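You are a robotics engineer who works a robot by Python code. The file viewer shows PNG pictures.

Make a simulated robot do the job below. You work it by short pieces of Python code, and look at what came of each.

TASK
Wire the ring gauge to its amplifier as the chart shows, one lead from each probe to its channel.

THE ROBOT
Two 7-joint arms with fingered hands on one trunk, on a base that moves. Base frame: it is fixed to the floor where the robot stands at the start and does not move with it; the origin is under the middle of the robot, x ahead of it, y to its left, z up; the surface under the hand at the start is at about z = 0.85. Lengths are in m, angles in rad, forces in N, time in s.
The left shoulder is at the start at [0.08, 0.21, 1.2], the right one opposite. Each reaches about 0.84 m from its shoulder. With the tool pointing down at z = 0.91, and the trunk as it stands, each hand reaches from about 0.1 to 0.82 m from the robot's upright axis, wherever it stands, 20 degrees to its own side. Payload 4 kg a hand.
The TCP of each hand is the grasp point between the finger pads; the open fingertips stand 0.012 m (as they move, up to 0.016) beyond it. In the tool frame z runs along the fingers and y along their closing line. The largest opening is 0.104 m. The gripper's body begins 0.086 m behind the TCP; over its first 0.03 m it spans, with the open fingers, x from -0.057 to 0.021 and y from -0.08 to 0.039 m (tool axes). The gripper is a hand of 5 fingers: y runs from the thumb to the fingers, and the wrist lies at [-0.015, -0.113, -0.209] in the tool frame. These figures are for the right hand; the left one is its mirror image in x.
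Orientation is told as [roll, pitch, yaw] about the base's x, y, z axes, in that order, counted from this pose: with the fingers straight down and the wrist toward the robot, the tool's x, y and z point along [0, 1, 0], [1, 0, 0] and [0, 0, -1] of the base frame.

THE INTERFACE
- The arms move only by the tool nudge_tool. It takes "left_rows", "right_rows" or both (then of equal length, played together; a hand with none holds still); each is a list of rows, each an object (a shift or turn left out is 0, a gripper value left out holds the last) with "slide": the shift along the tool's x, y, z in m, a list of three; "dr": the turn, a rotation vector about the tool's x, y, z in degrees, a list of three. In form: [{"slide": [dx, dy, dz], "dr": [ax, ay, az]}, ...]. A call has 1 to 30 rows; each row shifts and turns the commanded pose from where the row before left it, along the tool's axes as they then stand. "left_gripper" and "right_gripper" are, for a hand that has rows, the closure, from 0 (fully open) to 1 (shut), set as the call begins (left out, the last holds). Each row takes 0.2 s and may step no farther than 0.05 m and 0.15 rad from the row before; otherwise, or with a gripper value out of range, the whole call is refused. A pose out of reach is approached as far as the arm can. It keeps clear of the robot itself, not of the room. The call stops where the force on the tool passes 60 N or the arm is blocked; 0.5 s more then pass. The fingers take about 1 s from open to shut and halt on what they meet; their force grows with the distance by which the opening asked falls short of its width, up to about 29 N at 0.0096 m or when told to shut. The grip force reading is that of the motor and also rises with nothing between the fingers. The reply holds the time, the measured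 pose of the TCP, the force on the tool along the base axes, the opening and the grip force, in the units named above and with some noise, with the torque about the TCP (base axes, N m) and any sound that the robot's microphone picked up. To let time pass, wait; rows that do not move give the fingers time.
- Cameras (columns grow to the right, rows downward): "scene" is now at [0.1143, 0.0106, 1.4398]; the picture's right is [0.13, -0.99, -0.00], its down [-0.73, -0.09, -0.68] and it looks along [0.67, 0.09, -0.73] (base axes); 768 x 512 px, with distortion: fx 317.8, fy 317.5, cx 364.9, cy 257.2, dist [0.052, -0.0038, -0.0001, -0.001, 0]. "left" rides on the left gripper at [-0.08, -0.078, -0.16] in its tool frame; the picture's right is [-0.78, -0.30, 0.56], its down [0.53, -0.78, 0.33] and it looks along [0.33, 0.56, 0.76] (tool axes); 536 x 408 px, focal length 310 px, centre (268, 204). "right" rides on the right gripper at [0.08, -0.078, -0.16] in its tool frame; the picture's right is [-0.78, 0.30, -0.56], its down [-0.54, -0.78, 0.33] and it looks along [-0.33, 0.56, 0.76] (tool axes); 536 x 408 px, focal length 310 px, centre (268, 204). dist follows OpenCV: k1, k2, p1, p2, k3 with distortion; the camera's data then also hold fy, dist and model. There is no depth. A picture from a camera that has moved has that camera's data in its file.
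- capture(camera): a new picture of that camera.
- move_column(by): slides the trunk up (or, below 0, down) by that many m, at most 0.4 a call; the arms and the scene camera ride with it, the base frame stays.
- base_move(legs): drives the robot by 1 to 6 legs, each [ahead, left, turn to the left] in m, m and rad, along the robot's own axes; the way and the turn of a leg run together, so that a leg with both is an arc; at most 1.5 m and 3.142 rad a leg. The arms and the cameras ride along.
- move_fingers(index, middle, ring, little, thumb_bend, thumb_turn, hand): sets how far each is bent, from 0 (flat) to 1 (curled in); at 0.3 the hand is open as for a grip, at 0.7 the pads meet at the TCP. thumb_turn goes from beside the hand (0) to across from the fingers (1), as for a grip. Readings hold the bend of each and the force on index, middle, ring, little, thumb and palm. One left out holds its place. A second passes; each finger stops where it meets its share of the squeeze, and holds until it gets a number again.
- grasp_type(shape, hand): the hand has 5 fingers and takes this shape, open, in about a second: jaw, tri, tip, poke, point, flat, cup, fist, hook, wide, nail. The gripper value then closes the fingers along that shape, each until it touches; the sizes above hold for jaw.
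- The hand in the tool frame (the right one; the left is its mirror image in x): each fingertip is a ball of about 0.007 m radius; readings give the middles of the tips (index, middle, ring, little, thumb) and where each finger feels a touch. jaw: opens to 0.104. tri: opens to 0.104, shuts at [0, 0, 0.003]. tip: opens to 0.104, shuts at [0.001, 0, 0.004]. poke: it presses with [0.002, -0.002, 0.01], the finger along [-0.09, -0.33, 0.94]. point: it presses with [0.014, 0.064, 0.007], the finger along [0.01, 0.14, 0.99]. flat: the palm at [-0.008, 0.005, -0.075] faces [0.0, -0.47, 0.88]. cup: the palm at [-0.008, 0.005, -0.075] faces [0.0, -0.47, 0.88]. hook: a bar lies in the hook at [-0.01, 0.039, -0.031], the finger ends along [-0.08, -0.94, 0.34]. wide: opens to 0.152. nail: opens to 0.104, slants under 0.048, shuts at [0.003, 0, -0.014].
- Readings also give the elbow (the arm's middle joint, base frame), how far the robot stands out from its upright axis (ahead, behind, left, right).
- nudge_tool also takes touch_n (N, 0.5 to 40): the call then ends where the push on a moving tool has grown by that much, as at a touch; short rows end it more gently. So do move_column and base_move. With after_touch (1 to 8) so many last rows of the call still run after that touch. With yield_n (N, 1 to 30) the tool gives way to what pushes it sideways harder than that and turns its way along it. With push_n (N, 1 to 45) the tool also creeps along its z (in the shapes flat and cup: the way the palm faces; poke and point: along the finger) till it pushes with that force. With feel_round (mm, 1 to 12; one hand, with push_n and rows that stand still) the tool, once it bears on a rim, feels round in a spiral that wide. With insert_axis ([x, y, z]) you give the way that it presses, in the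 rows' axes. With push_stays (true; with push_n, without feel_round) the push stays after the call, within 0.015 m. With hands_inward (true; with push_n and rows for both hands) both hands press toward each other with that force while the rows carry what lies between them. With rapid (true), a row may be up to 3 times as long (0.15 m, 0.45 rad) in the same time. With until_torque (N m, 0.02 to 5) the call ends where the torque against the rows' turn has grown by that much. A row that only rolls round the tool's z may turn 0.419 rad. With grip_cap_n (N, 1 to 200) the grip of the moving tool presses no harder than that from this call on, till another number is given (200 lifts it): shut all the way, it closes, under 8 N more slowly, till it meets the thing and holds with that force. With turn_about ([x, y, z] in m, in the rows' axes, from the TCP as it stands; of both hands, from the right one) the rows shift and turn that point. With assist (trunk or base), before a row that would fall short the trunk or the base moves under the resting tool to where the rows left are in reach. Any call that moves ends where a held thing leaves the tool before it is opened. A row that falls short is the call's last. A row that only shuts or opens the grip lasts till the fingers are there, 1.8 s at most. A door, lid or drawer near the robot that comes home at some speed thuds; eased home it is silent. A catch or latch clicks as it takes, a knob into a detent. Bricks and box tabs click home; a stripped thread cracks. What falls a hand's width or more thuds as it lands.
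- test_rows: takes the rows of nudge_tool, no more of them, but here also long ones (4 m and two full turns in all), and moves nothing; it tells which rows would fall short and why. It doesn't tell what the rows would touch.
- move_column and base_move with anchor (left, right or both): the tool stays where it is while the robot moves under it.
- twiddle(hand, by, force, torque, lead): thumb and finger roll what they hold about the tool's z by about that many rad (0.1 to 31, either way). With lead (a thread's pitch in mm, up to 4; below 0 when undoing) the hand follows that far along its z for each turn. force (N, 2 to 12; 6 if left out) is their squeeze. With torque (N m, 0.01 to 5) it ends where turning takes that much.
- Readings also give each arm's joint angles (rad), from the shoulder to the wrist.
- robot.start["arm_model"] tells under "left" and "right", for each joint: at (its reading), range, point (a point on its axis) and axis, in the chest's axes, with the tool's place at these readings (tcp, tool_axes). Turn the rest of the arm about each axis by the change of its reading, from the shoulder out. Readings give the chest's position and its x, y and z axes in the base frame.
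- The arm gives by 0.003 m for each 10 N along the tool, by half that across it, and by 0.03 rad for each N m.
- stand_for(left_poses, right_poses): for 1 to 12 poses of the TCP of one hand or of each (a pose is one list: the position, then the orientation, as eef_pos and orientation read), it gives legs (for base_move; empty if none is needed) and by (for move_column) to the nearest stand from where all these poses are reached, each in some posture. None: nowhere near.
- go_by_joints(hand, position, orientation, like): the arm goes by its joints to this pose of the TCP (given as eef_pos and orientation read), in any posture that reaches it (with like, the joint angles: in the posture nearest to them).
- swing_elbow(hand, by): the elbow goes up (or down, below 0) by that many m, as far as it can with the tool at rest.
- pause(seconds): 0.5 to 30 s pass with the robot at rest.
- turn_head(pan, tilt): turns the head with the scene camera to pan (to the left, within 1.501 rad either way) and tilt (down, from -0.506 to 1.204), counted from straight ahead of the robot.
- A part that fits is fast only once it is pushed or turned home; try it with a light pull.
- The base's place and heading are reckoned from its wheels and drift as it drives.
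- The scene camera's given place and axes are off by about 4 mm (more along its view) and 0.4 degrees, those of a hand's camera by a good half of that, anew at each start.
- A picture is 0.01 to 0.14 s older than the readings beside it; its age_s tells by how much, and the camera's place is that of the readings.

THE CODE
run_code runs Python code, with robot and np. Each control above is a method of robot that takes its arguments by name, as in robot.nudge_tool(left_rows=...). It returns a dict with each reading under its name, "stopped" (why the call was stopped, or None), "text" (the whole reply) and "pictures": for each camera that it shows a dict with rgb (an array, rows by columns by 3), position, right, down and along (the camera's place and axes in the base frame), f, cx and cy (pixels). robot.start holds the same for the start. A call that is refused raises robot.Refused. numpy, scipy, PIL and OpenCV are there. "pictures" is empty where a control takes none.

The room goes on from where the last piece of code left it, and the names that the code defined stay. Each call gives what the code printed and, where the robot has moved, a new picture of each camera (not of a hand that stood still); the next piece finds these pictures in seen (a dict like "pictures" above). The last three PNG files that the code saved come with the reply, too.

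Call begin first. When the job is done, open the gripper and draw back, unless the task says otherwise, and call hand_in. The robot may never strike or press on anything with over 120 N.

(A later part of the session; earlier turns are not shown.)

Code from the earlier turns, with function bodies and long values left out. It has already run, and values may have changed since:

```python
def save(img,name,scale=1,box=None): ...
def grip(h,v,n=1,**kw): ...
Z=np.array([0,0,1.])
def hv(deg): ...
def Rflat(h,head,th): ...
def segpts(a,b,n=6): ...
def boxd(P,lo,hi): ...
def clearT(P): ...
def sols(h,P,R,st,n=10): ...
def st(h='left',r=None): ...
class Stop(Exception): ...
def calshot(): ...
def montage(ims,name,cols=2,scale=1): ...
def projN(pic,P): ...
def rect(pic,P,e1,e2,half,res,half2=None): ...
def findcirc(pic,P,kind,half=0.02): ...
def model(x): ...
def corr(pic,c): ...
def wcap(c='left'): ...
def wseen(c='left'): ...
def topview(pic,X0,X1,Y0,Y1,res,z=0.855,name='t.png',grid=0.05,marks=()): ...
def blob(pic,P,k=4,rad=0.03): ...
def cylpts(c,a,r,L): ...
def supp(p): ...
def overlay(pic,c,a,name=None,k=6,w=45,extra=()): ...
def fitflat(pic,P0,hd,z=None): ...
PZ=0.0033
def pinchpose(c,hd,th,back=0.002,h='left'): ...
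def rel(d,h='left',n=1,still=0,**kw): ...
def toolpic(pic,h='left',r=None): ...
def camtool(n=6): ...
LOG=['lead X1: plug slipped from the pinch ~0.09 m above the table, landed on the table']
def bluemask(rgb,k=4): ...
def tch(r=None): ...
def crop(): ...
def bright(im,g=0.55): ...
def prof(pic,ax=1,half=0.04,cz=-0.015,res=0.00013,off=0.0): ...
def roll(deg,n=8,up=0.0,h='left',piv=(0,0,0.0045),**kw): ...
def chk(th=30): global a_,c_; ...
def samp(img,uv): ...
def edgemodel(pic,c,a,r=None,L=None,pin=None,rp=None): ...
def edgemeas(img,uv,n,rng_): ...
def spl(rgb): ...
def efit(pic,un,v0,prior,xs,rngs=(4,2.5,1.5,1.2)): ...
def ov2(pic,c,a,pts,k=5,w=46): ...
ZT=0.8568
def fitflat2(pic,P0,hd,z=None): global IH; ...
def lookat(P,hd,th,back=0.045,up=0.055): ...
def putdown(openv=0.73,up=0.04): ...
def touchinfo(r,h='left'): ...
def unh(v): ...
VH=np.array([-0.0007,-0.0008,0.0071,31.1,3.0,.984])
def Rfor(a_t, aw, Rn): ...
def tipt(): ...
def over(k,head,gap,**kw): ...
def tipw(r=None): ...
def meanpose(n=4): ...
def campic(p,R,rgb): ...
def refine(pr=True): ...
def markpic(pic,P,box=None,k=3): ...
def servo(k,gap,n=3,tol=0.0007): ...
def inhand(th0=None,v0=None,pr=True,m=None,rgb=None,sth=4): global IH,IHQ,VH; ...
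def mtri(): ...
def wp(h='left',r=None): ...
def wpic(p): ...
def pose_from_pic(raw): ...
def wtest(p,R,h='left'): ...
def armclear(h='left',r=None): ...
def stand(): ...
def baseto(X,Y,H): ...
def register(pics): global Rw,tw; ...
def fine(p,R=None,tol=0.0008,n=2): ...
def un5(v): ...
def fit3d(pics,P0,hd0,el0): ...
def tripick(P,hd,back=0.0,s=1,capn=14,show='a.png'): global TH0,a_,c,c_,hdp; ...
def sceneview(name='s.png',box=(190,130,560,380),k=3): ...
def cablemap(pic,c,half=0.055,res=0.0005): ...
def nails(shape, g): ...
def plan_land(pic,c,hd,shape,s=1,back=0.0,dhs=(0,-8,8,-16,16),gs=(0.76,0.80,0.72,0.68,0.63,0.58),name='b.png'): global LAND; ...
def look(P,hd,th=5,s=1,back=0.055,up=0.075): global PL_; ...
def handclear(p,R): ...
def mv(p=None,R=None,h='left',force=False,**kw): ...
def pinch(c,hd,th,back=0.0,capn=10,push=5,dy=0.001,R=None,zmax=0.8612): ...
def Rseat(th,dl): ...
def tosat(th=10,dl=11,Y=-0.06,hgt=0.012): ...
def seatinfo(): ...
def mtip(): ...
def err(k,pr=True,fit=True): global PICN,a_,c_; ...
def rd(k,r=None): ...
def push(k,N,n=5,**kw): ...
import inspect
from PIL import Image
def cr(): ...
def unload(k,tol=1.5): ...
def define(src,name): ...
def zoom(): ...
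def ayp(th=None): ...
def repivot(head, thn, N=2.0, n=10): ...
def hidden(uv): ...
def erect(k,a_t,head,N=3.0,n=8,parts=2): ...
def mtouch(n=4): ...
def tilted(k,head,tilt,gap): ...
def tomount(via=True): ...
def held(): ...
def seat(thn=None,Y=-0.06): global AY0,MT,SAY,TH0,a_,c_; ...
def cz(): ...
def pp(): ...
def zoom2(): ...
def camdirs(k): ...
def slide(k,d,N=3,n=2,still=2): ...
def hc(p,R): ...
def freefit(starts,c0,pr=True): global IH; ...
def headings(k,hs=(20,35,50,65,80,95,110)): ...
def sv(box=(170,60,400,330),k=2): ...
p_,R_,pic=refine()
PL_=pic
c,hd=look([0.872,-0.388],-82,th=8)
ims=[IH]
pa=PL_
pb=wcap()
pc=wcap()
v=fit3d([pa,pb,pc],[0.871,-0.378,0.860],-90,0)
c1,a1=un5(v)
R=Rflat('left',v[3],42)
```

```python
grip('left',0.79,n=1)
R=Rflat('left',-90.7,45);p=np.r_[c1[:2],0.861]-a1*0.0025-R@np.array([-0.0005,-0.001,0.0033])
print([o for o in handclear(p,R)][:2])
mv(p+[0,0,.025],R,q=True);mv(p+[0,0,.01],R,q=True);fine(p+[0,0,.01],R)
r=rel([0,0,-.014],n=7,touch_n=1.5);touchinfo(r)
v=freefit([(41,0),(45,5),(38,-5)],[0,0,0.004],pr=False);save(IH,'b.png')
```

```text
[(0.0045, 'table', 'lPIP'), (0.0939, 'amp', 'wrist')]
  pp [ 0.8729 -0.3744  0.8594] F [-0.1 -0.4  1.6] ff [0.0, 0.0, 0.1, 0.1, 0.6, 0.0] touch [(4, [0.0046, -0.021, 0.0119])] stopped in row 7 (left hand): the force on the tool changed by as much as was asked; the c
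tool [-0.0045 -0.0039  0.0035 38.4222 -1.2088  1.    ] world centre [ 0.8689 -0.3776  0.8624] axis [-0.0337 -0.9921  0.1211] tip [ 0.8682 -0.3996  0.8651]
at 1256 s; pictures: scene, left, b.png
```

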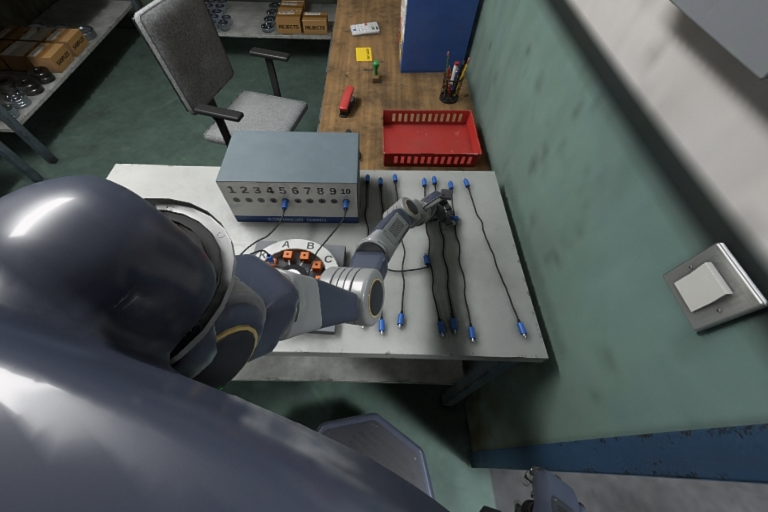

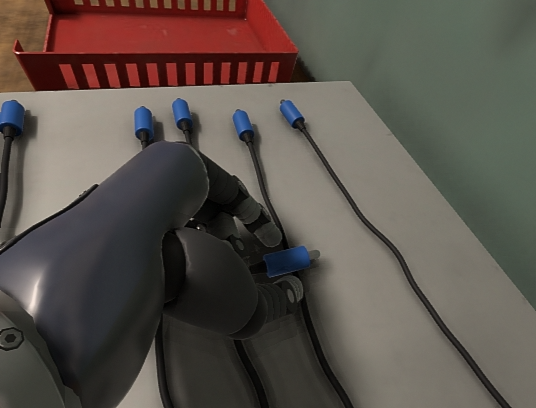

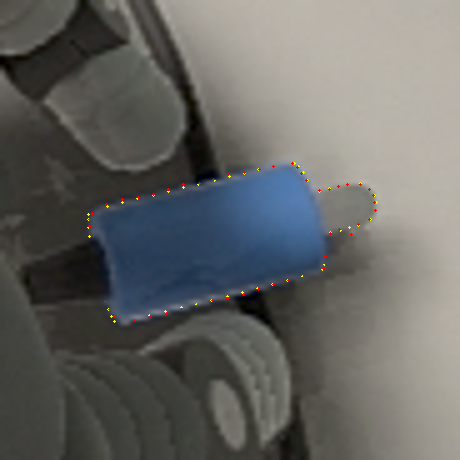

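```python
R=wp()[1];rel(Z*0.003-R[:,1]*0.002,n=2,still=2)
v=freefit([(39,0)],[-0.002,-0.001,0.005],pr=False);print('n.c',np.sin(np.radians(v[3]))*v[0]+np.cos(np.radians(v[3]))*v[2])
r=grip('left',1.0,n=4,grip_cap_n=8);tch()
r=rel([0,0,.018],n=4,still=1);tch();held()
MT=mtouch(4).mean(0);print('MT',MT,mtip())
TH0=39;AY0=-1;SAY=2.5
c_,a_=inhand(39,np.r_[MT+[-0.001,-0.0005,0.0015],39,0,1],m=MT,sth=5);save(IH,'b.png');AY0=VH[4];SAY=1.5
headings('A',(35,50,65,80,95,110))
```

```text
tool [-0.0028 -0.0013  0.0043 39.7614 -0.4786  1.    ] world centre [ 0.8683 -0.3766  0.8637] axis [-0.021  -0.995   0.0979] tip [ 0.8678 -0.3987  0.8659]
n.c 0.0015340628213376423
  t 1259.0 gap 0.0093 ff [7.4, 0.1, 0.1, 0.1, 7.3, 0.0] touch [(0, [-0.0004, 0.007, 0.0043]), (4, [0.0006, -0.0073, 0.0037])] tips [-0.0012, 0.0108, 0.0037] [0.0005, -0.0129, 0.003] F [0.1 0.2 0.2]
  t 1260.2 gap 0.0094 ff [7.5, 0.0, 0.1, 0.1, 7.2, 0.1] touch [(0, [0.0003, 0.0073, 0.0056]), (4, [0.0015, -0.0075, 0.0038])] tips [-0.0012, 0.0108, 0.0037] [0.0005, -0.0129, 0.003] F [-0.3 -0.8 -0.7]
MT [ 0.0006 -0.0001  0.0047] [-0.0003 -0.0007  0.0038]
inhand c [-0.0009 -0.0011  0.0083] th 35.7 ay -4.0 k 0.998 ahead 0.0034 lat [ 0.0012 -0.0009  0.0016] (37, 0.11) tip [-0.0189 -0.0027  0.0212]
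35 [(0.0071, 'plugK', 'tIP'), (0.037, 'plugF', 'heel'), (0.0409, 'plate', 'iDIP')] [(0.13, 0.17, 'chart')]
50 [(0.0174, 'plugK', 'tIP'), (0.0366, 'plugF', 'heel'), (0.0398, 'plate', 'cam')] [(0.23, 0.2, 'table')]
65 [(0.0271, 'plugK', 'tIP'), (0.0395, 'plate', 'cam'), (0.0493, 'plugF', 'heel')] [(0.09, 0.19, 'chart')]
80 [(0.036, 'plugK', 'tIP'), (0.0409, 'plate', 'iDIP'), (0.0595, 'table', 'cam')] [(0.31, 0.16, 'chart')]
95 [(0.0409, 'plate', 'iDIP'), (0.0441, 'plugK', 'tIP'), (0.0595, 'table', 'cam')] [(0.68, 0.2, 'table')]
110 [(0.0409, 'plate', 'iDIP'), (0.0511, 'plugK', 'tIP'), (0.0547, 'plug5', 'iPIP')] [(0.39, 0.2, 'amp')]
at 1262 s; pictures: scene, left, b.png
```

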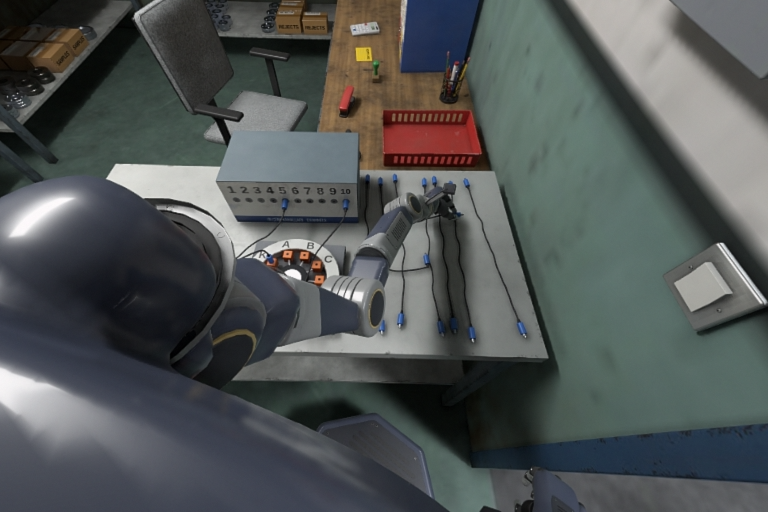

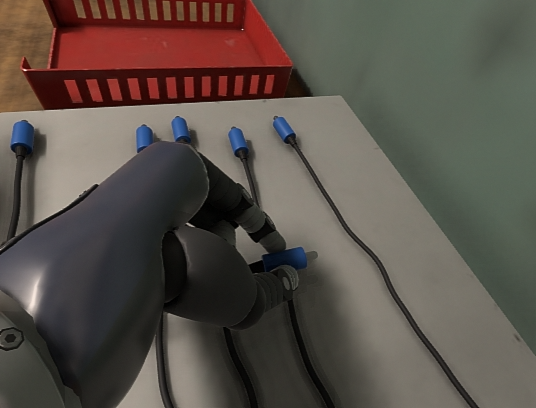

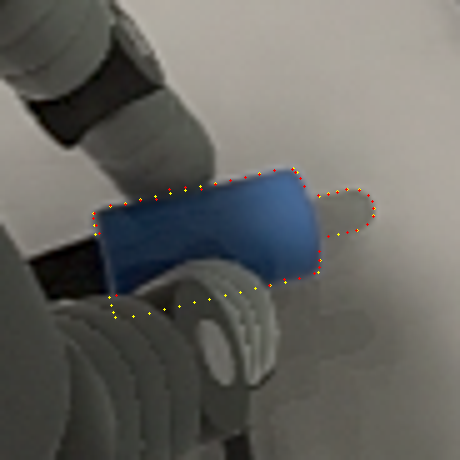

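```python
define('''
def reseat(thn,Y=-0.05):
    global c_,a_,TH0,MT,AY0,SAY
    SAY=3;c_,a_=inhand(VH[3],VH,m=c_)
    p,R=tosat(thn,10,Y,hgt=0.022);mv(p,R,step=0.02,q=True)
    p,R=tosat(thn,10,Y,hgt=0.007);mv(p,R,q=True);fine(p,R);held()
    r=rel([0,0,-.014],n=10,touch_n=1.2,grip_cap_n=3);touchinfo(r)
    TH0=thn;c_,a_=inhand(thn,VH,m=mtip()+[0,0,0.001],sth=3);i0=IH
    R=wp()[1];cw=wp()[0]+R@c_;dx=AX+0.0045-cw[0];print('  plug at',cw,R@a_)
    if abs(dx)>0.001:
        r=upd(robot.nudge_tool(left_rows=[{'slide':(R.T@[np.clip(dx,-.004,.004),0,0]).tolist()},{}],push_n=1.5,insert_axis=(R.T@-Z).tolist()))
    pressin(thn);montage([i0,IH],'b.png',2)
''','reseat')
mv([0.84,-0.32,0.93],step=0.02,q=True);held()
mv([0.80,-0.20,1.0],Rflat('left',-90,36),step=0.025,q=True);held()
mv([0.80,-0.10,1.05],step=0.025,q=True);held()
reseat(41,-0.05)
```

```text
inhand c [-0.0011 -0.0008  0.0096] th 35.4 ay -1.7 k 0.999 ahead 0.0009 lat [0.0005 0.0004 0.0008] (37, 0.22) tip [-0.0192 -0.0015  0.0224]
  pp [ 0.8577 -0.0451  1.0196] F [-0.4  0.1  0.5] ff [3.5, 0.0, 0.1, 0.0, 3.1, 0.0] touch [(0, [-0.0008, 0.0061, 0.0051]), (4, [0.0008, -0.006, 0.0056])] stopped in row 6 (left hand): the force on the tool changed by as much as was asked; the c
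inhand c [-0.0017 -0.0021  0.0072] th 41.4 ay -0.4 k 1.000 ahead 0.0014 lat [ 0.0008 -0.0023  0.0008] (35, 0.17) tip [-0.0183 -0.0022  0.0219]
  plug at [ 0.856  -0.0489  1.0174] [-0.009  -0.9999 -0.0064]
  pp [ 0.8569 -0.0456  1.0201] F [-0.4 -0.2  2.6] ff [5.0, 0.0, 0.0, 0.0, 4.8, 0.0] touch [(0, [-0.0003, 0.0066, 0.0052]), (4, [0.0003, -0.0059, 0.0041])] 
  pp [ 0.8562 -0.0454  1.0178] F [-0.1  0.4  5.4] ff [5.8, 0.2, 0.0, 0.0, 4.9, 0.0] touch [(0, [-0.001, 0.0085, 0.0049]), (4, [-0.0012, -0.0054, 0.004])] 
  pp [ 0.8564 -0.0454  1.0173] F [0.5 0.1 6.8] ff [6.8, 0.1, 0.0, 0.0, 4.8, 0.0] touch [(0, [-0.0005, 0.0081, 0.0048]), (4, [-0.002, -0.0066, 0.004])] 
  pp [ 0.8578 -0.0452  1.0177] F [0.4 0.2 7.6] ff [6.7, 0.1, 0.0, 0.0, 4.1, 0.0] touch [(0, [-0.0009, 0.0079, 0.0047]), (4, [-0.0012, -0.0065, 0.0042])] 
  pp [ 0.8584 -0.0456  1.0168] F [0.5 0.1 7.4] ff [7.3, 0.0, 0.0, 0.1, 4.6, 0.0] touch [(0, [0.0002, 0.0096, 0.0064]), (4, [-0.0014, -0.0068, 0.0038])] 
  t 1279.3 gap 0.0075 ff [3.6, 0.2, 0.0, 0.1, 3.8, 0.0] touch [(0, [-0.0001, 0.006, 0.0042]), (4, [-0.0001, -0.007, 0.0029])] tips [-0.0008, 0.0118, 0.0051] [-0.0005, -0.0124, 0.0025] F [-0.8  1.  -0.9]
MT [-0.0007 -0.0005  0.0036] [-0.0006  0.      0.0042]
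inhand c [-0.0023 -0.0016  0.0067] th 39.0 ay -1.2 k 0.999 ahead 0.0032 lat [ 0.0009 -0.0009  0.001 ] (41, 0.18) tip [-0.0195 -0.002   0.0207]
at 1281 s; pictures: scene, left, b.png
```

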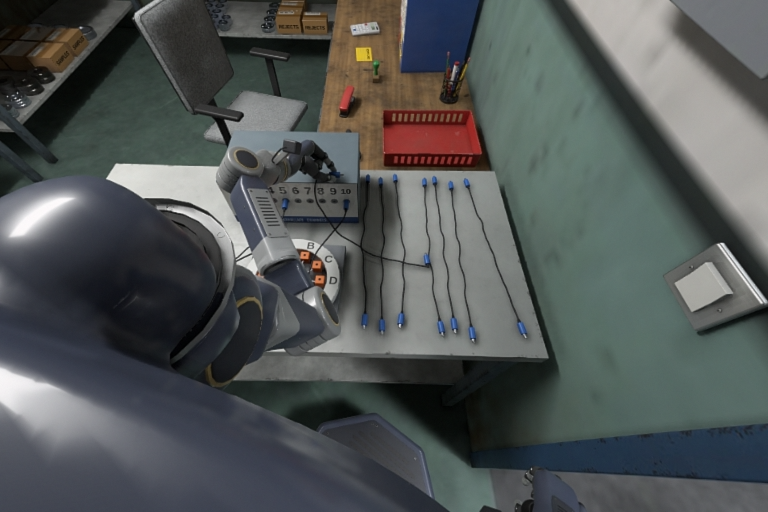

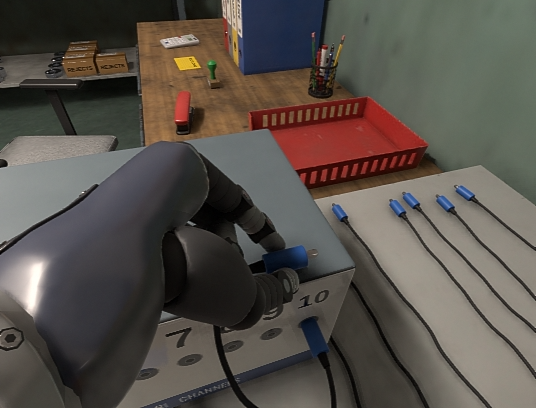

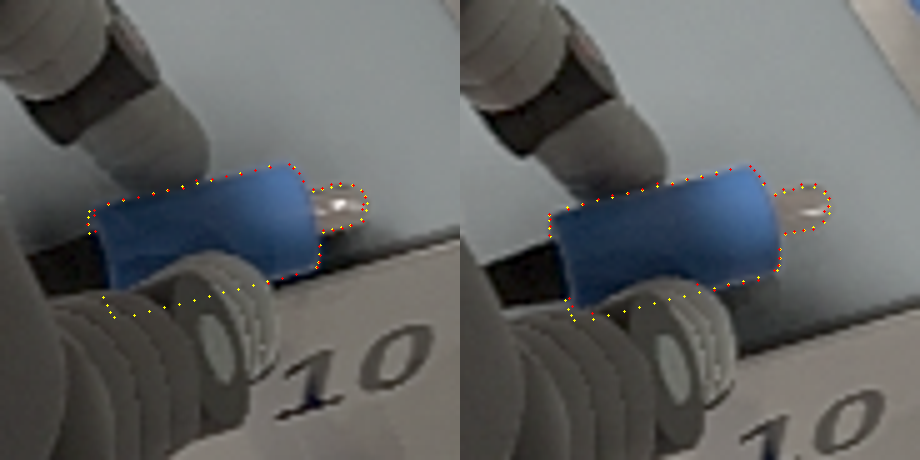

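```python
define('''
def toprobe(k,head,via=None):
    global MT,MODE
    MODE='p'
    mv([0.78,wp()[0][1],1.05],step=0.02,q=True);held()
    P=via if via is not None else M[k]*[1,1,0]+[0.0,-0.03,1.02]
    mv(P,Rflat('left',-95,-10),step=0.025,q=True);held()
    p,R=over(k,head,0.04);mv(p,R,step=0.02);held()
    MT=mtouch(3).mean(0);tch();refine();e=err(k)
    Image.fromarray(markpic(PICN,[M[j] for j in 'ABCDEFGHJK'],box=(180,130,500,400))).save('b.png')
''','toprobe')
toprobe('A',75)
```

```text
l t 1288.5 stop None p [0.7144 0.0697 0.964 ] z [ 0.21  0.75 -0.63] F [-0.   0.3 -0.2] gap 0.009 gf 3.3 clr (0.236, 'table') el [0.29 0.06 1.06] q [-0.07 -0.24  0.3   1.88 -0.85 -1.06  0.03]
  t 1289.3 gap 0.0094 ff [3.9, 0.0, 0.1, 0.1, 3.7, 0.0] touch [(0, [-0.0013, 0.0075, 0.004]), (4, [-0.0003, -0.0072, 0.0031])] tips [-0.0005, 0.0115, 0.0039] [-0.0005, -0.013, 0.0033] F [ 0.3  0.2 -0.3]
refine ['A', 'B', 'C', 'J', 6, 7, 8] [ 0.0005 -0.0016 -0.0014  0.0008 -0.0015  0.0014] res 0.15
  tip-hole mm [-1.5 -2.4 39.6] axis [-0.06  -0.112 -0.992] th 31.7 ay -3.1 (41, 0.12) by readings [-2.6 -0.4 40.4]
at 1289 s; pictures: scene, left, b.png
```

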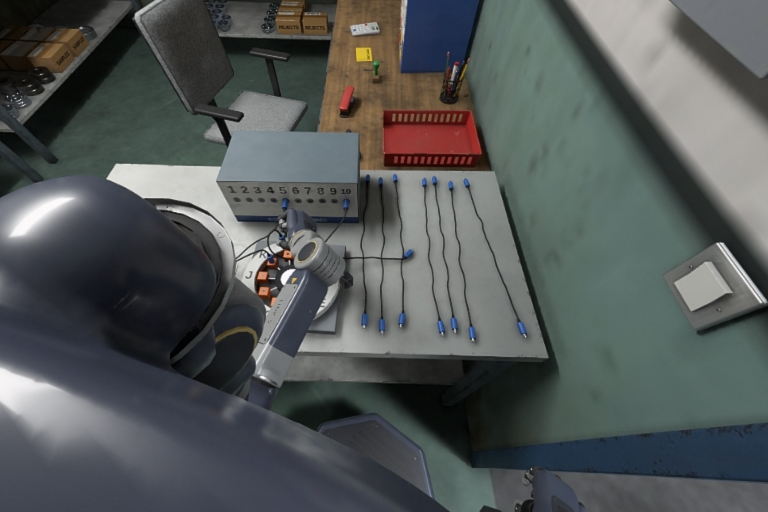

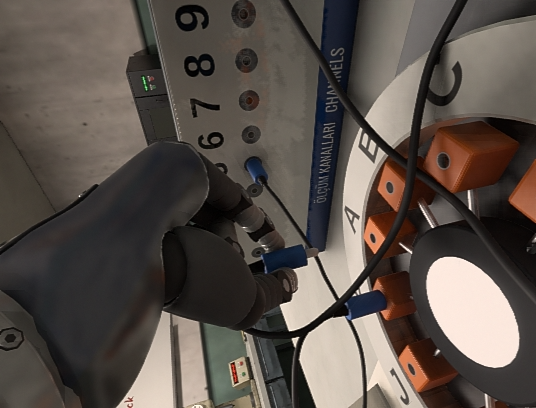

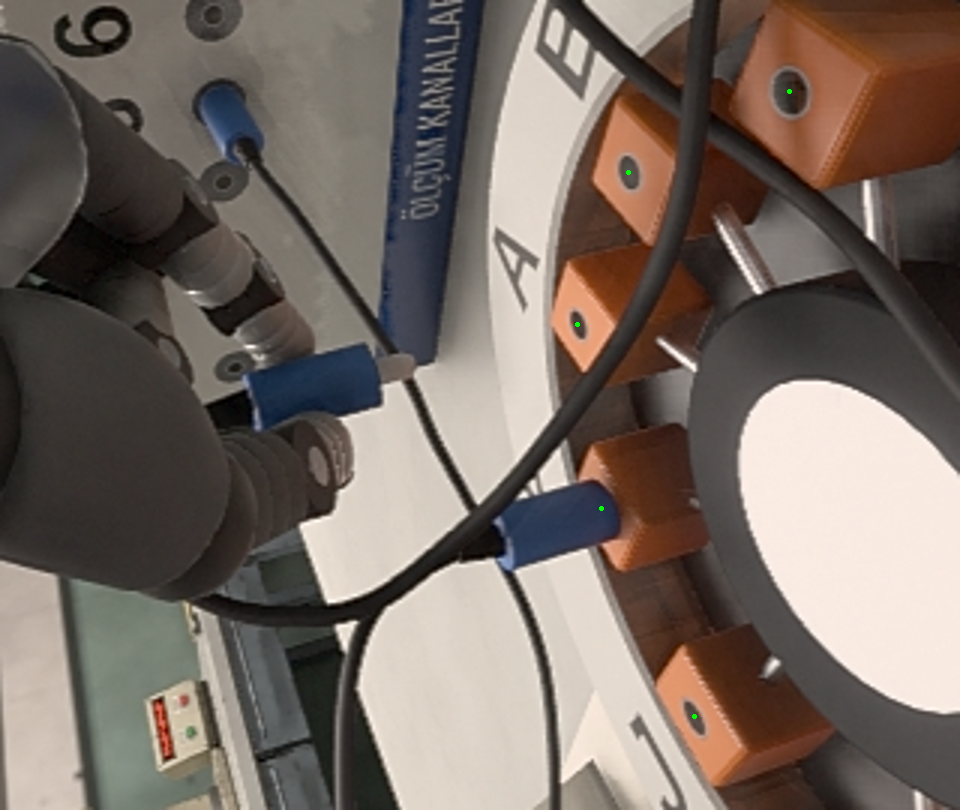

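```python
TH0=33;AY0=-2.5
ims=[lineup('A',75)]
o,v,u=enter('A',ims)
if o[2]>0.0008:
    o=sink('A',ims)
    if o[2]>0.0025: print(home('A',ims))
Image.fromarray(np.hstack(ims)).save('b.png')
```

```text
tip-hole mm [-0.5 -1.6 11.5] axis [-0.002 -0.043 -0.999] th 29.6 ay -2.3 (40, 0.15) by readings [-0.9 -0.2 12.1]
  tip-hole mm [ 3.2 -3.6  4.9] axis [ 0.022 -0.009 -1.   ] th 29.0 ay -1.5 (38, 0.17) by readings [ 2.8 -2.9  4.7]
  tip-hole mm [0.8 0.9 4.5] axis [ 0.035 -0.016 -0.999] th 28.9 ay -0.7 (42, 0.23) by readings [1.4 2.8 5.3]
  tip-hole mm [0.3 0.9 4. ] axis [ 0.035 -0.014 -0.999] th 29.0 ay -0.8 (39, 0.18) by readings [-2.   2.2  6. ]
  rd [-1.6  0.7 -1. ] F [ 0.1 -0.   0.9] ff 3.7 3.3 tips [-0.0008, 0.0131, 0.004] [-0.0006, -0.012, 0.0033]  []
  middle: view -0.9 across 0.0 depth 2.0 mm; lean across -0.3, th 30.7 (36, 0.16)
  rd [-1.  -0.5 -3.7] F [ 0.4 -0.2  3.5] ff 9.6 9.6 tips [-0.0009, 0.0115, 0.0033] [-0.0004, -0.0115, 0.0027]  []
  middle: view -0.3 across -0.2 depth 3.2 mm; lean across 0.1, th 31.3 (37, 0.1)
  rd [ 0.9  0.  -4.9] F [ 1.9 -0.3  6.3] ff 14.7 14.2 tips [-0.0045, 0.0118, 0.005] [-0.0001, -0.0101, 0.0016]  []
  rd [-1.6 -0.4 -9.8] F [-1.6 -0.8  9. ] ff 17.9 18.8 tips [-0.0002, 0.0116, 0.0043] [-0.0002, -0.0108, 0.0018]  []
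  rd [ -1.5   0.1 -13.7] F [-1.  -0.1 11.5] ff 20.6 20.8 tips [-0.0009, 0.0107, 0.0042] [0.0001, -0.0096, 0.0027]  [('heard', 'snap')]
     ['heard: snap']
True
at 1304 s; pictures: scene, left, b.png
```

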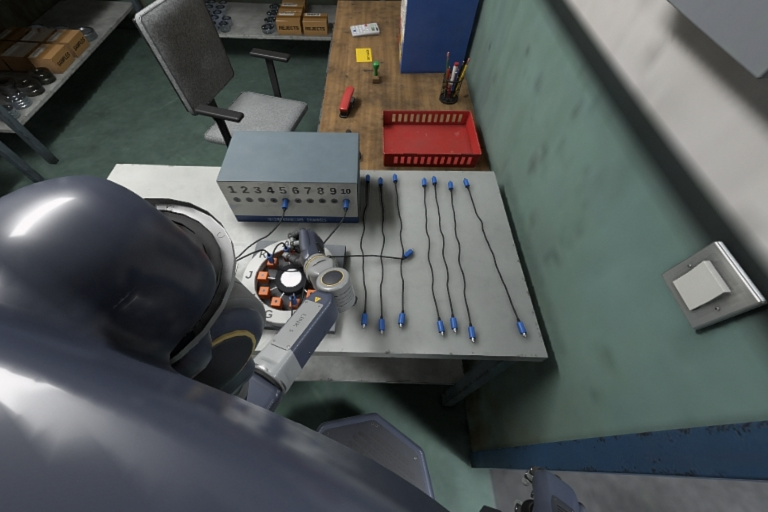

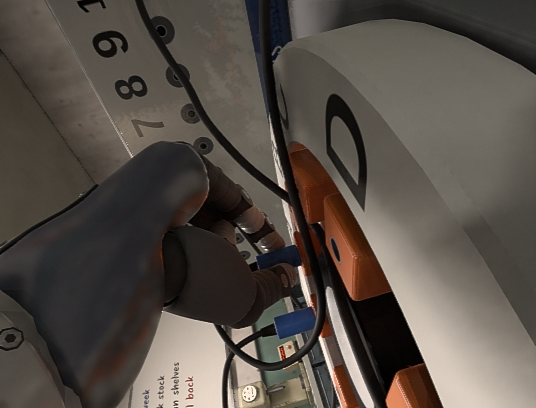

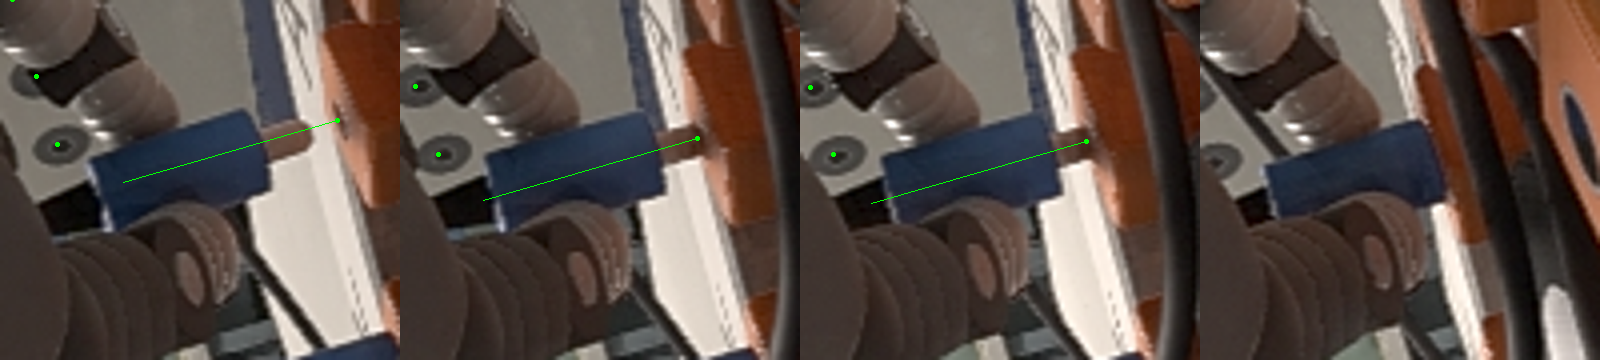

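```python
letgo('A')
mv([0.70,0.0,1.03],Rflat('left',-95,-10),q=True)
mv([0.72,-0.14,0.99],Rflat('left',-60,8),q=True)
c,hd=look([0.745,-0.24],-45,th=8)
ims=[IH]
print(plan_land(PL_,c,hd,'tip',back=0.002));ims.append(LAND)
montage(ims,'b.png',2)
```

```text
rd [ -1.5   0.5 -10.8] F [-1.1 -0.2  1.3] ff 19.6 21.2 tips [-0.0009, 0.0107, 0.0042] [-0.0018, -0.0103, 0.0029]  []
  t 1310.6 gap 0.0252 ff [0.0, 0.1, 0.0, 0.0, 0.1, 0.0] touch [] tips [0.0002, 0.0183, 0.0044] [0.0002, -0.0207, 0.0025] F [-0.9 -0.8  0.5]
flat [ 0.7462 -0.2419  0.8568] hd -42.8 (50, 0.19)
land: clear 7.0 mm heading -34.8 closure 0.58
(np.float64(-34.767127986928365), 0.58, np.float64(0.0070178344238090995))
at 1317 s; pictures: scene, left, b.png
```

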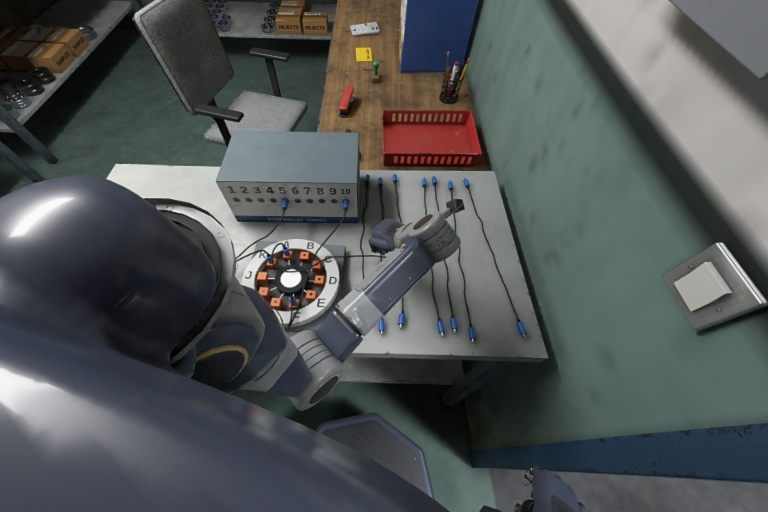

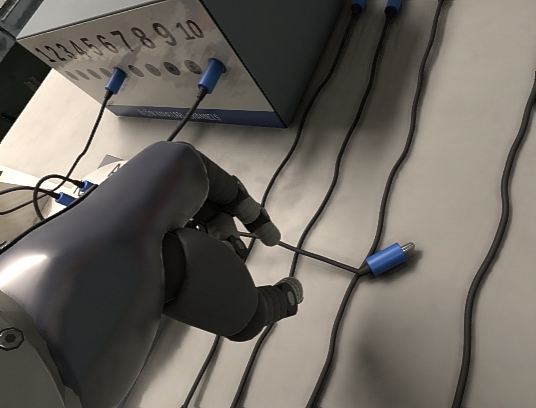

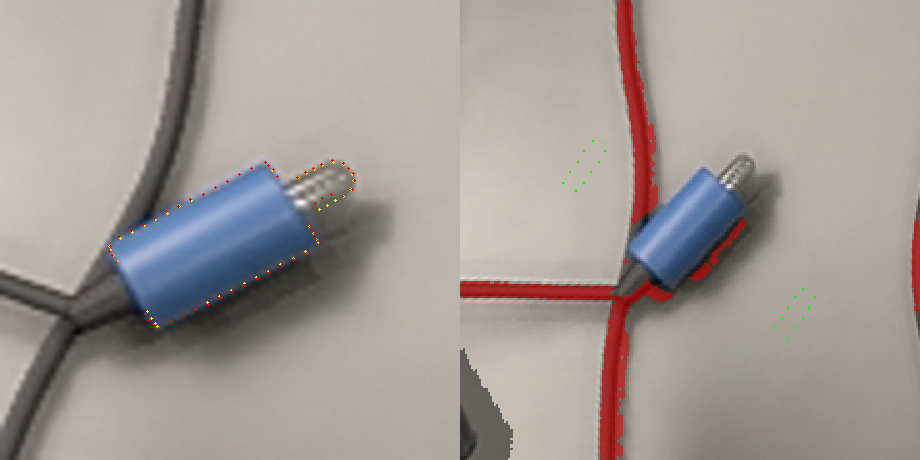

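```python
define('''
def pick(c,hd,hh=None,g=0.76,th=8,back=0.002,capn=8):
    global c_,a_,MT,TH0,AY0,SAY
    hh=hd if hh is None else hh
    grip('left',g,n=1)
    pinch(c,hd,th,back=back,capn=capn,R=Rflat('left',hh,th))
    r=rel([0,0,.014],n=4,still=1);touchinfo(r);held()
    TH0=th;SAY=4;MT=mtouch(2).mean(0);best=None
    for ay in (0,-7,7):
        AY0=ay*0.6;c2,a2=inhand(th,np.r_[MT+[-0.001,0,0.002],th,ay,1],m=MT+[0,0,0.0015],pr=False)
        if best is None or IHQ[0]-IHQ[1]*30>best[0]: best=(IHQ[0]-IHQ[1]*30,VH.copy(),AY0)
    AY0=best[2];c_,a_=inhand(max(best[1][3],0.1),best[1],m=MT+[0,0,0.0015])
''','pick')
pick(c,hd,hh=-38,g=0.60);save(IH,'b.png')
rel([0,0,.025],n=3,still=1);tch()
```

```text
pp [ 0.7458 -0.2417  0.8589] F [-0.1 -0.   4.5] ff [0.0, 0.1, 0.1, 0.1, 6.1, 0.0] touch [(4, [0.0059, -0.0309, 0.0111])] 
  off [ 0.0005 -0.0015  0.    ]
  pp [ 0.7446 -0.2428  0.8588] F [-0.9 -0.9  5.1] ff [0.0, 0.0, 0.0, 0.0, 5.5, 0.0] touch [(4, [0.0065, -0.0194, 0.0112])] 
  pp [ 0.7457 -0.2403  0.8702] F [-0.3  0.1 -0.1] ff [8.7, 0.0, 0.2, 0.0, 8.9, 0.1] touch [(0, [-0.0005, 0.0048, 0.0056]), (4, [0.001, -0.01, 0.005])] 
inhand c [ 0.0007 -0.0027  0.0081] th 9.8 ay -3.1 k 0.999 ahead -0.0000 lat [ 0.0002 -0.0009  0.001 ] (38, 0.2) tip [-0.0212 -0.0039  0.0119]
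  t 1327.2 gap 0.0023 ff [9.4, 0.1, 0.1, 0.0, 9.3, 0.0] touch [(0, [0.0003, 0.0046, 0.0061]), (4, [0.0014, -0.0082, 0.0049])] tips [-0.0004, 0.0094, 0.0052] [0.0001, -0.0139, 0.0046] F [ 0.2  0.4 -0.4]
at 1327 s; pictures: scene, left, b.png
```

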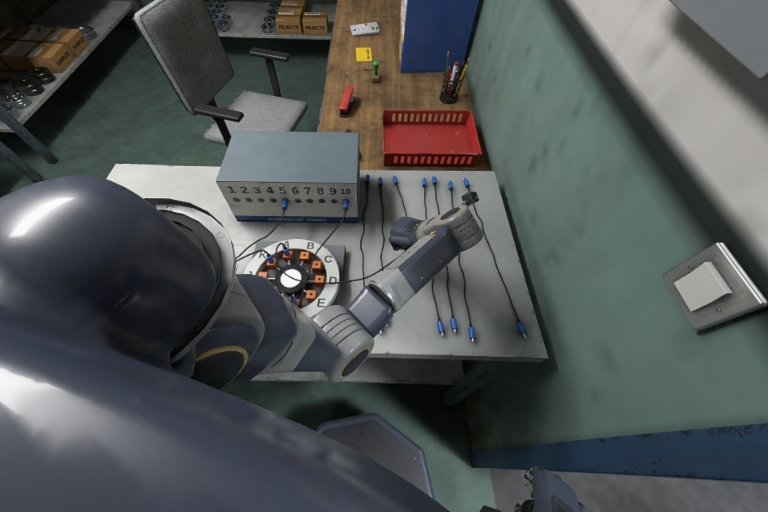

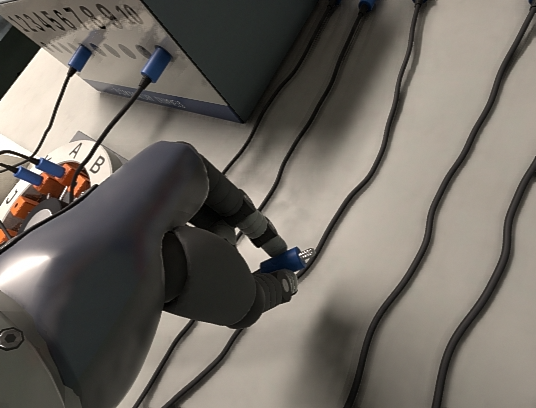

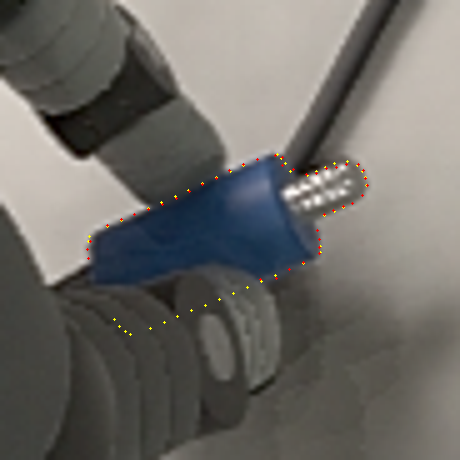

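```python
def tomount(Y=-0.10):
    p,R=wp();hd0=np.degrees(np.arctan2(-R[1,0],-R[0,0]))
    if hd0>60: hd0-=360
    if p[2]<0.895: mv([p[0],p[1],0.90],step=0.02,q=True)
    mv([(p[0]+0.77)/2,(p[1]+Y)/2-0.02,0.99],Rflat('left',(hd0-90)/2,8),step=0.025,q=True);held()
    mv([0.79,Y,1.045],Rflat('left',-90,10),step=0.025,q=True);held()
tomount(-0.05);tch()
r=grip('left',1.0,n=2,grip_cap_n=3.5);tch();print(r['left_gripper_force'])
```

```text
t 1331.4 gap 0.002 ff [8.4, 0.1, 0.0, 0.0, 8.1, 0.1] touch [(0, [-0.0005, 0.0049, 0.0064]), (4, [0.001, -0.0092, 0.0061])] tips [-0.0004, 0.0094, 0.0052] [0.0001, -0.0139, 0.0046] F [ 0.4  0.1 -0.6]
  t 1332.3 gap 0.0045 ff [5.2, 0.0, 0.1, 0.1, 5.3, 0.0] touch [(0, [-0.0004, 0.0051, 0.0063]), (4, [0.0025, -0.0081, 0.0057])] tips [-0.0011, 0.0096, 0.004] [0.002, -0.0145, 0.0037] F [0.1 0.1 0. ]
3.9
at 1332 s; pictures: scene, left
```

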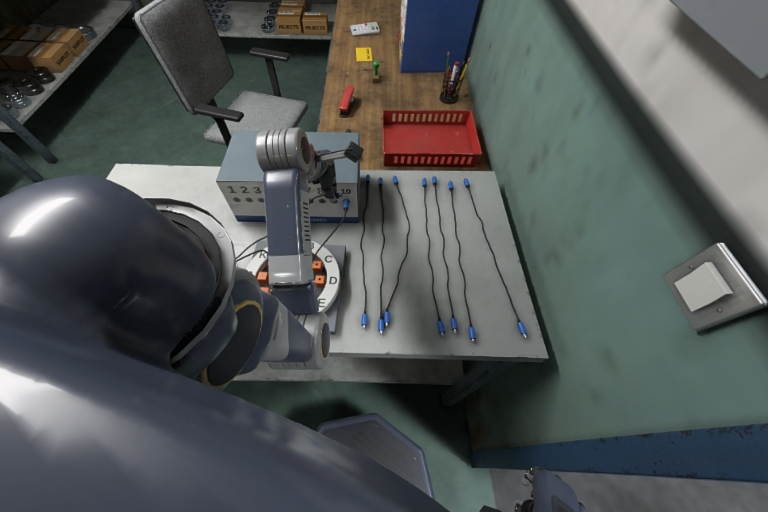

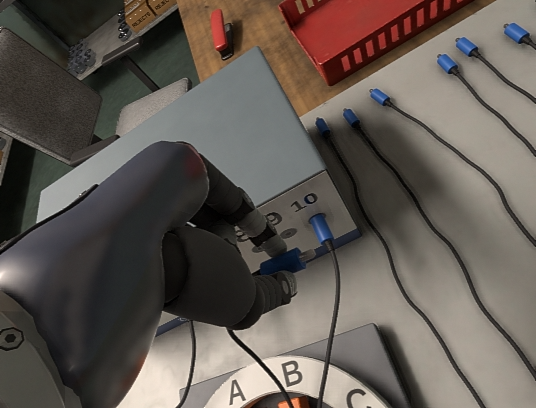

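```python
seatedge(38,-0.02)
```

```text
inhand c [ 0.0007 -0.0027  0.0094] th 6.8 ay -2.8 k 0.999 ahead 0.0001 lat [0.0001 0.     0.0012] (39, 0.11) tip [-0.0213 -0.0038  0.012 ]
  pp [ 0.8588 -0.0202  1.0216] F [-0.2 -0.6 -0.4] ff [4.6, 0.1, 0.1, 0.0, 4.3, 0.1] touch [(0, [-0.0004, 0.0044, 0.0057]), (4, [0.0018, -0.0076, 0.0067])] stopped in row 10 (left hand): the force on the tool changed by as much as was asked; the 
  pp [ 0.8589 -0.0195  1.0208] F [0.  0.1 2.2] ff [5.0, 0.1, 0.0, 0.1, 4.6, 0.1] touch [(0, [0.001, 0.0044, 0.006]), (4, [0.0019, -0.0087, 0.0067])] 
  pp [ 0.8589 -0.0176  1.0218] F [-0.5 -0.4  1.6] ff [4.8, 0.0, 0.1, 0.1, 4.5, 0.0] touch [(0, [-0.0009, 0.0048, 0.0057]), (4, [0.0028, -0.0082, 0.0051])] 
  pp [ 0.8588 -0.0175  1.023 ] F [ 0.3 -0.6  0.9] ff [4.5, 0.1, 0.0, 0.0, 4.7, 0.0] touch [(0, [0.0003, 0.0057, 0.0063]), (4, [0.0023, -0.0081, 0.0056])] 
inhand c [ 0.001  -0.0042  0.0064] th 39.7 ay -1.8 k 1.000 ahead 0.0004 lat [ 0.0008 -0.0023  0.0009] (38, 0.12) tip [-0.0161 -0.0049  0.0205]
  plug at [ 0.8551 -0.0187  1.0194] [-0.0235 -0.9994 -0.0262]
  pp [ 0.8596 -0.0177  1.0208] F [-0.1 -0.3  3.1] ff [6.2, 0.1, 0.0, 0.1, 5.7, 0.0] touch [(0, [-0.0005, 0.0046, 0.0055]), (4, [0.0019, -0.008, 0.0047])] 
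  pp [ 0.8598 -0.0177  1.0204] F [-0.4  0.7  5.1] ff [7.4, 0.0, 0.0, 0.0, 6.5, 0.0] touch [(0, [-0.0012, 0.0044, 0.006]), (4, [0.0015, -0.0082, 0.0056])] 
  pp [ 0.8604 -0.0178  1.0207] F [-0.3  1.1  6.7] ff [8.1, 0.0, 0.0, 0.0, 6.6, 0.1] touch [(0, [-0.001, 0.005, 0.0065]), (4, [0.001, -0.0086, 0.0051])] 
  pp [ 0.8604 -0.0178  1.0206] F [-0.1  0.9  7.3] ff [7.3, 0.0, 0.0, 0.1, 6.4, 0.1] touch [(0, [-0.0011, 0.0049, 0.0054]), (4, [0.0004, -0.0088, 0.0052])] 
  pp [ 0.8605 -0.0178  1.0203] F [-0.2  1.1  8.5] ff [9.0, 0.1, 0.0, 0.1, 6.9, 0.0] touch [(0, [-0.0009, 0.0046, 0.0056]), (4, [0.0009, -0.0088, 0.0053])] 
  t 1354.2 gap 0.0038 ff [4.3, 0.0, 0.0, 0.1, 4.3, 0.0] touch [(0, [-0.0004, 0.0044, 0.0061]), (4, [0.0016, -0.0088, 0.0052])] tips [-0.0014, 0.0086, 0.0055] [0.0011, -0.0139, 0.0039] F [ 1.3 -0.6 -1.2]
MT [ 0.0008 -0.0027  0.0055] [-0.0001 -0.0023  0.0051]
inhand c [ 0.0011 -0.0037  0.0075] th 36.3 ay -1.8 k 0.999 ahead 0.0010 lat [ 0.0011 -0.001   0.0014] (30, 0.22) tip [-0.0168 -0.0044  0.0206]
at 1356 s; pictures: scene, left, b.png
```

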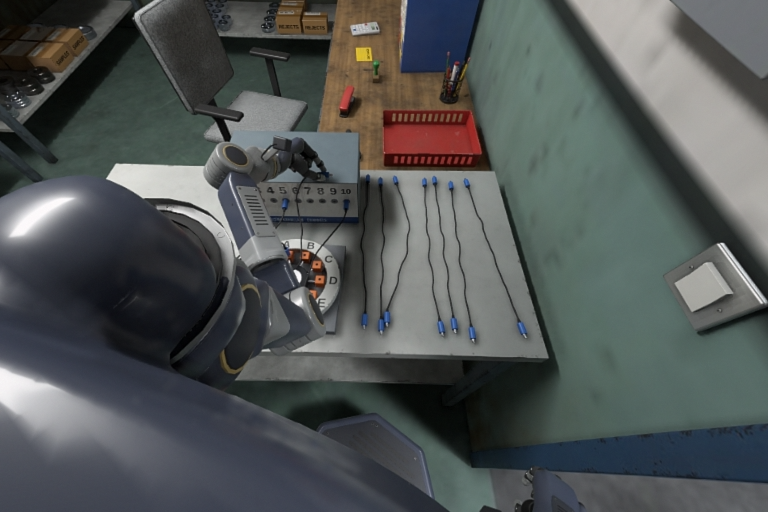

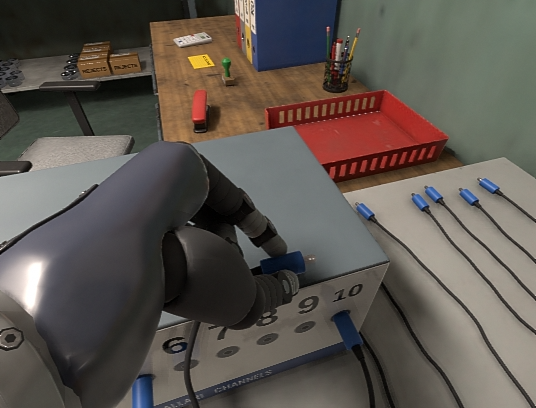

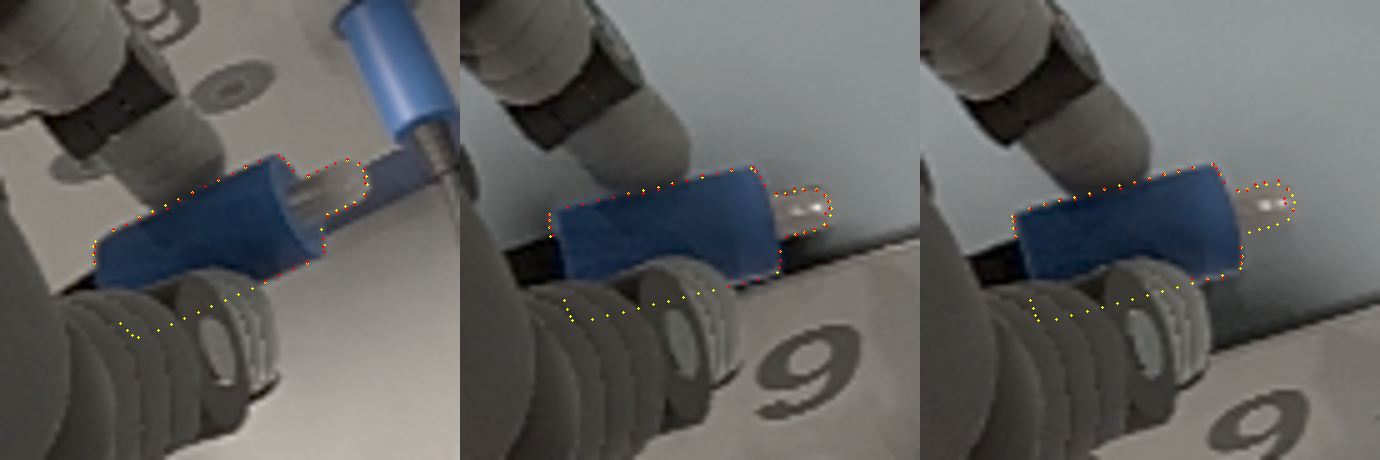

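```python
src=inspect.getsource(pressin).replace("(5,6.5,8,8,9)","(5,6.5,8,9,10,11,12,13)").replace("grip_cap_n=4","grip_cap_n=CAPS").replace("if pp()[2]<zt or","if pp()[2]-(mtip()[2]-0.004)*0.8<zt or")
define(src,'pressin');CAPS=2.5
rel([0,0,-.012],n=3,grip_cap_n=2.5)
r=rel([0,0,-.012],n=8,touch_n=1.2);touchinfo(r)
pressin(38);save(IH,'b.png')
```

```text
pp [ 0.8601 -0.0193  1.0224] F [-0.2 -0.8  0.6] ff [4.2, 0.0, 0.1, 0.0, 4.3, 0.1] touch [(0, [0.0, 0.005, 0.0063]), (4, [0.0026, -0.0077, 0.0047])] stopped in row 4 (left hand): the force on the tool changed by as much as was asked; the c
  pp [ 0.8605 -0.0195  1.0211] F [-0.2 -0.2  3.4] ff [6.0, 0.0, 0.0, 0.1, 5.0, 0.0] touch [(0, [-0.0004, 0.0053, 0.0065]), (4, [0.0016, -0.0083, 0.0053])] 
  pp [ 0.8606 -0.0194  1.0208] F [-0.1  0.4  5.2] ff [6.6, 0.1, 0.1, 0.1, 5.6, 0.1] touch [(0, [0.0003, 0.0041, 0.0061]), (4, [0.0017, -0.0078, 0.0053])] 
  pp [ 0.8614 -0.0195  1.0203] F [-0.2 -0.   7.1] ff [7.0, 0.0, 0.0, 0.0, 5.7, 0.1] touch [(0, [0.0003, 0.0056, 0.0065]), (4, [0.001, -0.0079, 0.005])] 
  pp [ 0.861  -0.0188  1.0194] F [-0.7  0.8  7.9] ff [6.4, 0.0, 0.0, 0.0, 6.2, 0.1] touch [(0, [-0.001, 0.0045, 0.0045]), (4, [0.001, -0.0077, 0.0032])] 
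  pp [ 0.8615 -0.0197  1.0151] F [0.3 0.3 7.2] ff [10.5, 0.1, 0.0, 0.0, 3.9, 0.0] touch [(0, [0.0021, 0.0093, 0.0093]), (4, [0.0008, -0.0083, 0.0037])] 
  t 1365.1 gap 0.0026 ff [7.8, 0.1, 0.0, 0.0, 7.9, 0.1] touch [(0, [-0.0006, 0.0049, 0.0047]), (4, [0.0012, -0.0078, 0.0028])] tips [-0.0027, 0.0077, 0.0044] [0.002, -0.0133, 0.0031] F [ 0.   0.1 -0.4]
MT [ 0.0002 -0.0016  0.0041] [-0.0004 -0.0025  0.0042]
inhand c [-0.0008 -0.0028  0.0054] th 40.4 ay -6.7 k 1.000 ahead 0.0017 lat [ 0.0003 -0.001   0.0002] (36, 0.18) tip [-0.0176 -0.0054  0.0197]
at 1367 s; pictures: scene, left, b.png
```

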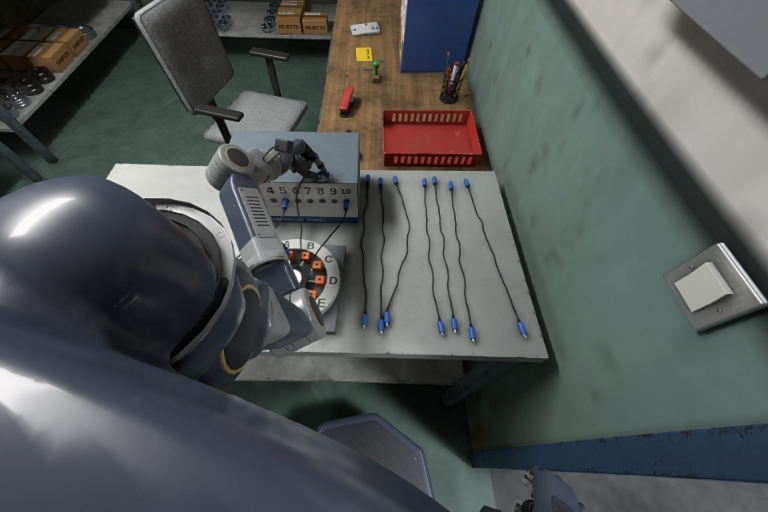

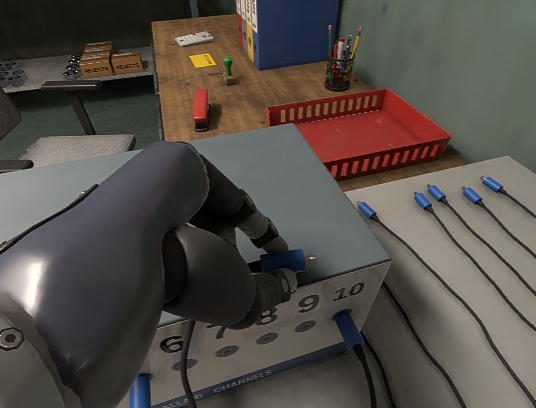

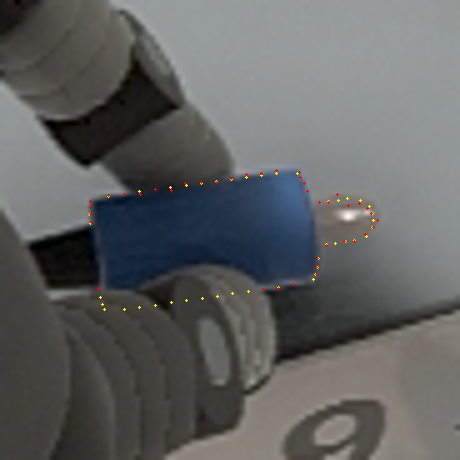

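```python
mv([0.83,0.03,1.13],Rflat('left',-55,45),step=0.02,chunk=10,q=True);held()
mv([0.80,0.16,1.27],Rflat('left',-5,60),step=0.02,chunk=10,q=True);held()
mv([0.81,0.27,1.22],Rflat('left',12,50),step=0.015,chunk=10,q=True);held();st()
mv([0.805,0.26,1.08],Rflat('left',15,35),step=0.015,chunk=5,q=True);held();st()
mv([0.80,0.20,0.99],Rflat('left',8,35),step=0.015,chunk=5,q=True);held();st()
MODE='s'
p,R=over(4,0,0.035);mv(p,R,step=0.015);held();MT=mtouch(3).mean(0)
refine();e=err(4);tch()
Image.fromarray(bright(PICN['rgb'],0.7)).resize((1072,816),Image.LANCZOS).save('b.png')
```

```text
l t 1373.2 stop None p [0.8135 0.2704 1.2232] z [ 0.75  0.15 -0.64] F [ 0.1 -0.7 -0.4] gap 0.0018 gf 7.1 clr (0.206, 'chart') el [ 0.55 -0.02  1.11] q [ 0.48  0.74  0.6   1.86 -0.74 -1.38  1.21]
l t 1376.5 stop None p [0.8048 0.2601 1.0804] z [ 0.55  0.15 -0.82] F [-0.1  0.   0.6] gap 0.0018 gf 6.8 clr (0.159, 'chart') el [ 0.5  -0.03  1.08] q [ 0.41  0.55  0.65  1.66 -0.83 -1.35  1.4 ]
l t 1379.2 stop None p [0.803  0.2006 0.9892] z [ 0.57  0.08 -0.82] F [-0.9  0.2  0.5] gap 0.0018 gf 7.5 clr (0.147, 'chart') el [ 0.42 -0.02  1.05] q [ 0.24  0.27  0.64  1.63 -0.75 -1.21  1.64]
l t 1381.8 stop None p [0.7889 0.1218 0.9483] z [ 0.64  0.08 -0.76] F [ 0.4 -0.1 -0.3] gap 0.0021 gf 6.7 clr (0.21, 'table') el [0.36 0.   1.04] q [ 0.04  0.08  0.53  1.61 -0.84 -1.21  2.07]
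refine [1, 2, 3, 4, 6] [ 0.0003 -0.     -0.0018  0.0001  0.0004 -0.0035] res 0.12
  tip-hole mm [-35.8   2.5   3. ] axis [0.991 0.013 0.131] th 32.6 ay -5.7 (32, 0.19) by readings [-35.7   1.6   3.3]
  t 1382.7 gap 0.0021 ff [7.9, 0.1, 0.1, 0.0, 7.9, 0.0] touch [(0, [-0.0011, 0.0045, 0.0054]), (4, [-0.0003, -0.0077, 0.0042])] tips [-0.0027, 0.0077, 0.0044] [0.0009, -0.0128, 0.0034] F [-0.2 -0.1 -0.7]
at 1383 s; pictures: scene, left, b.png
```

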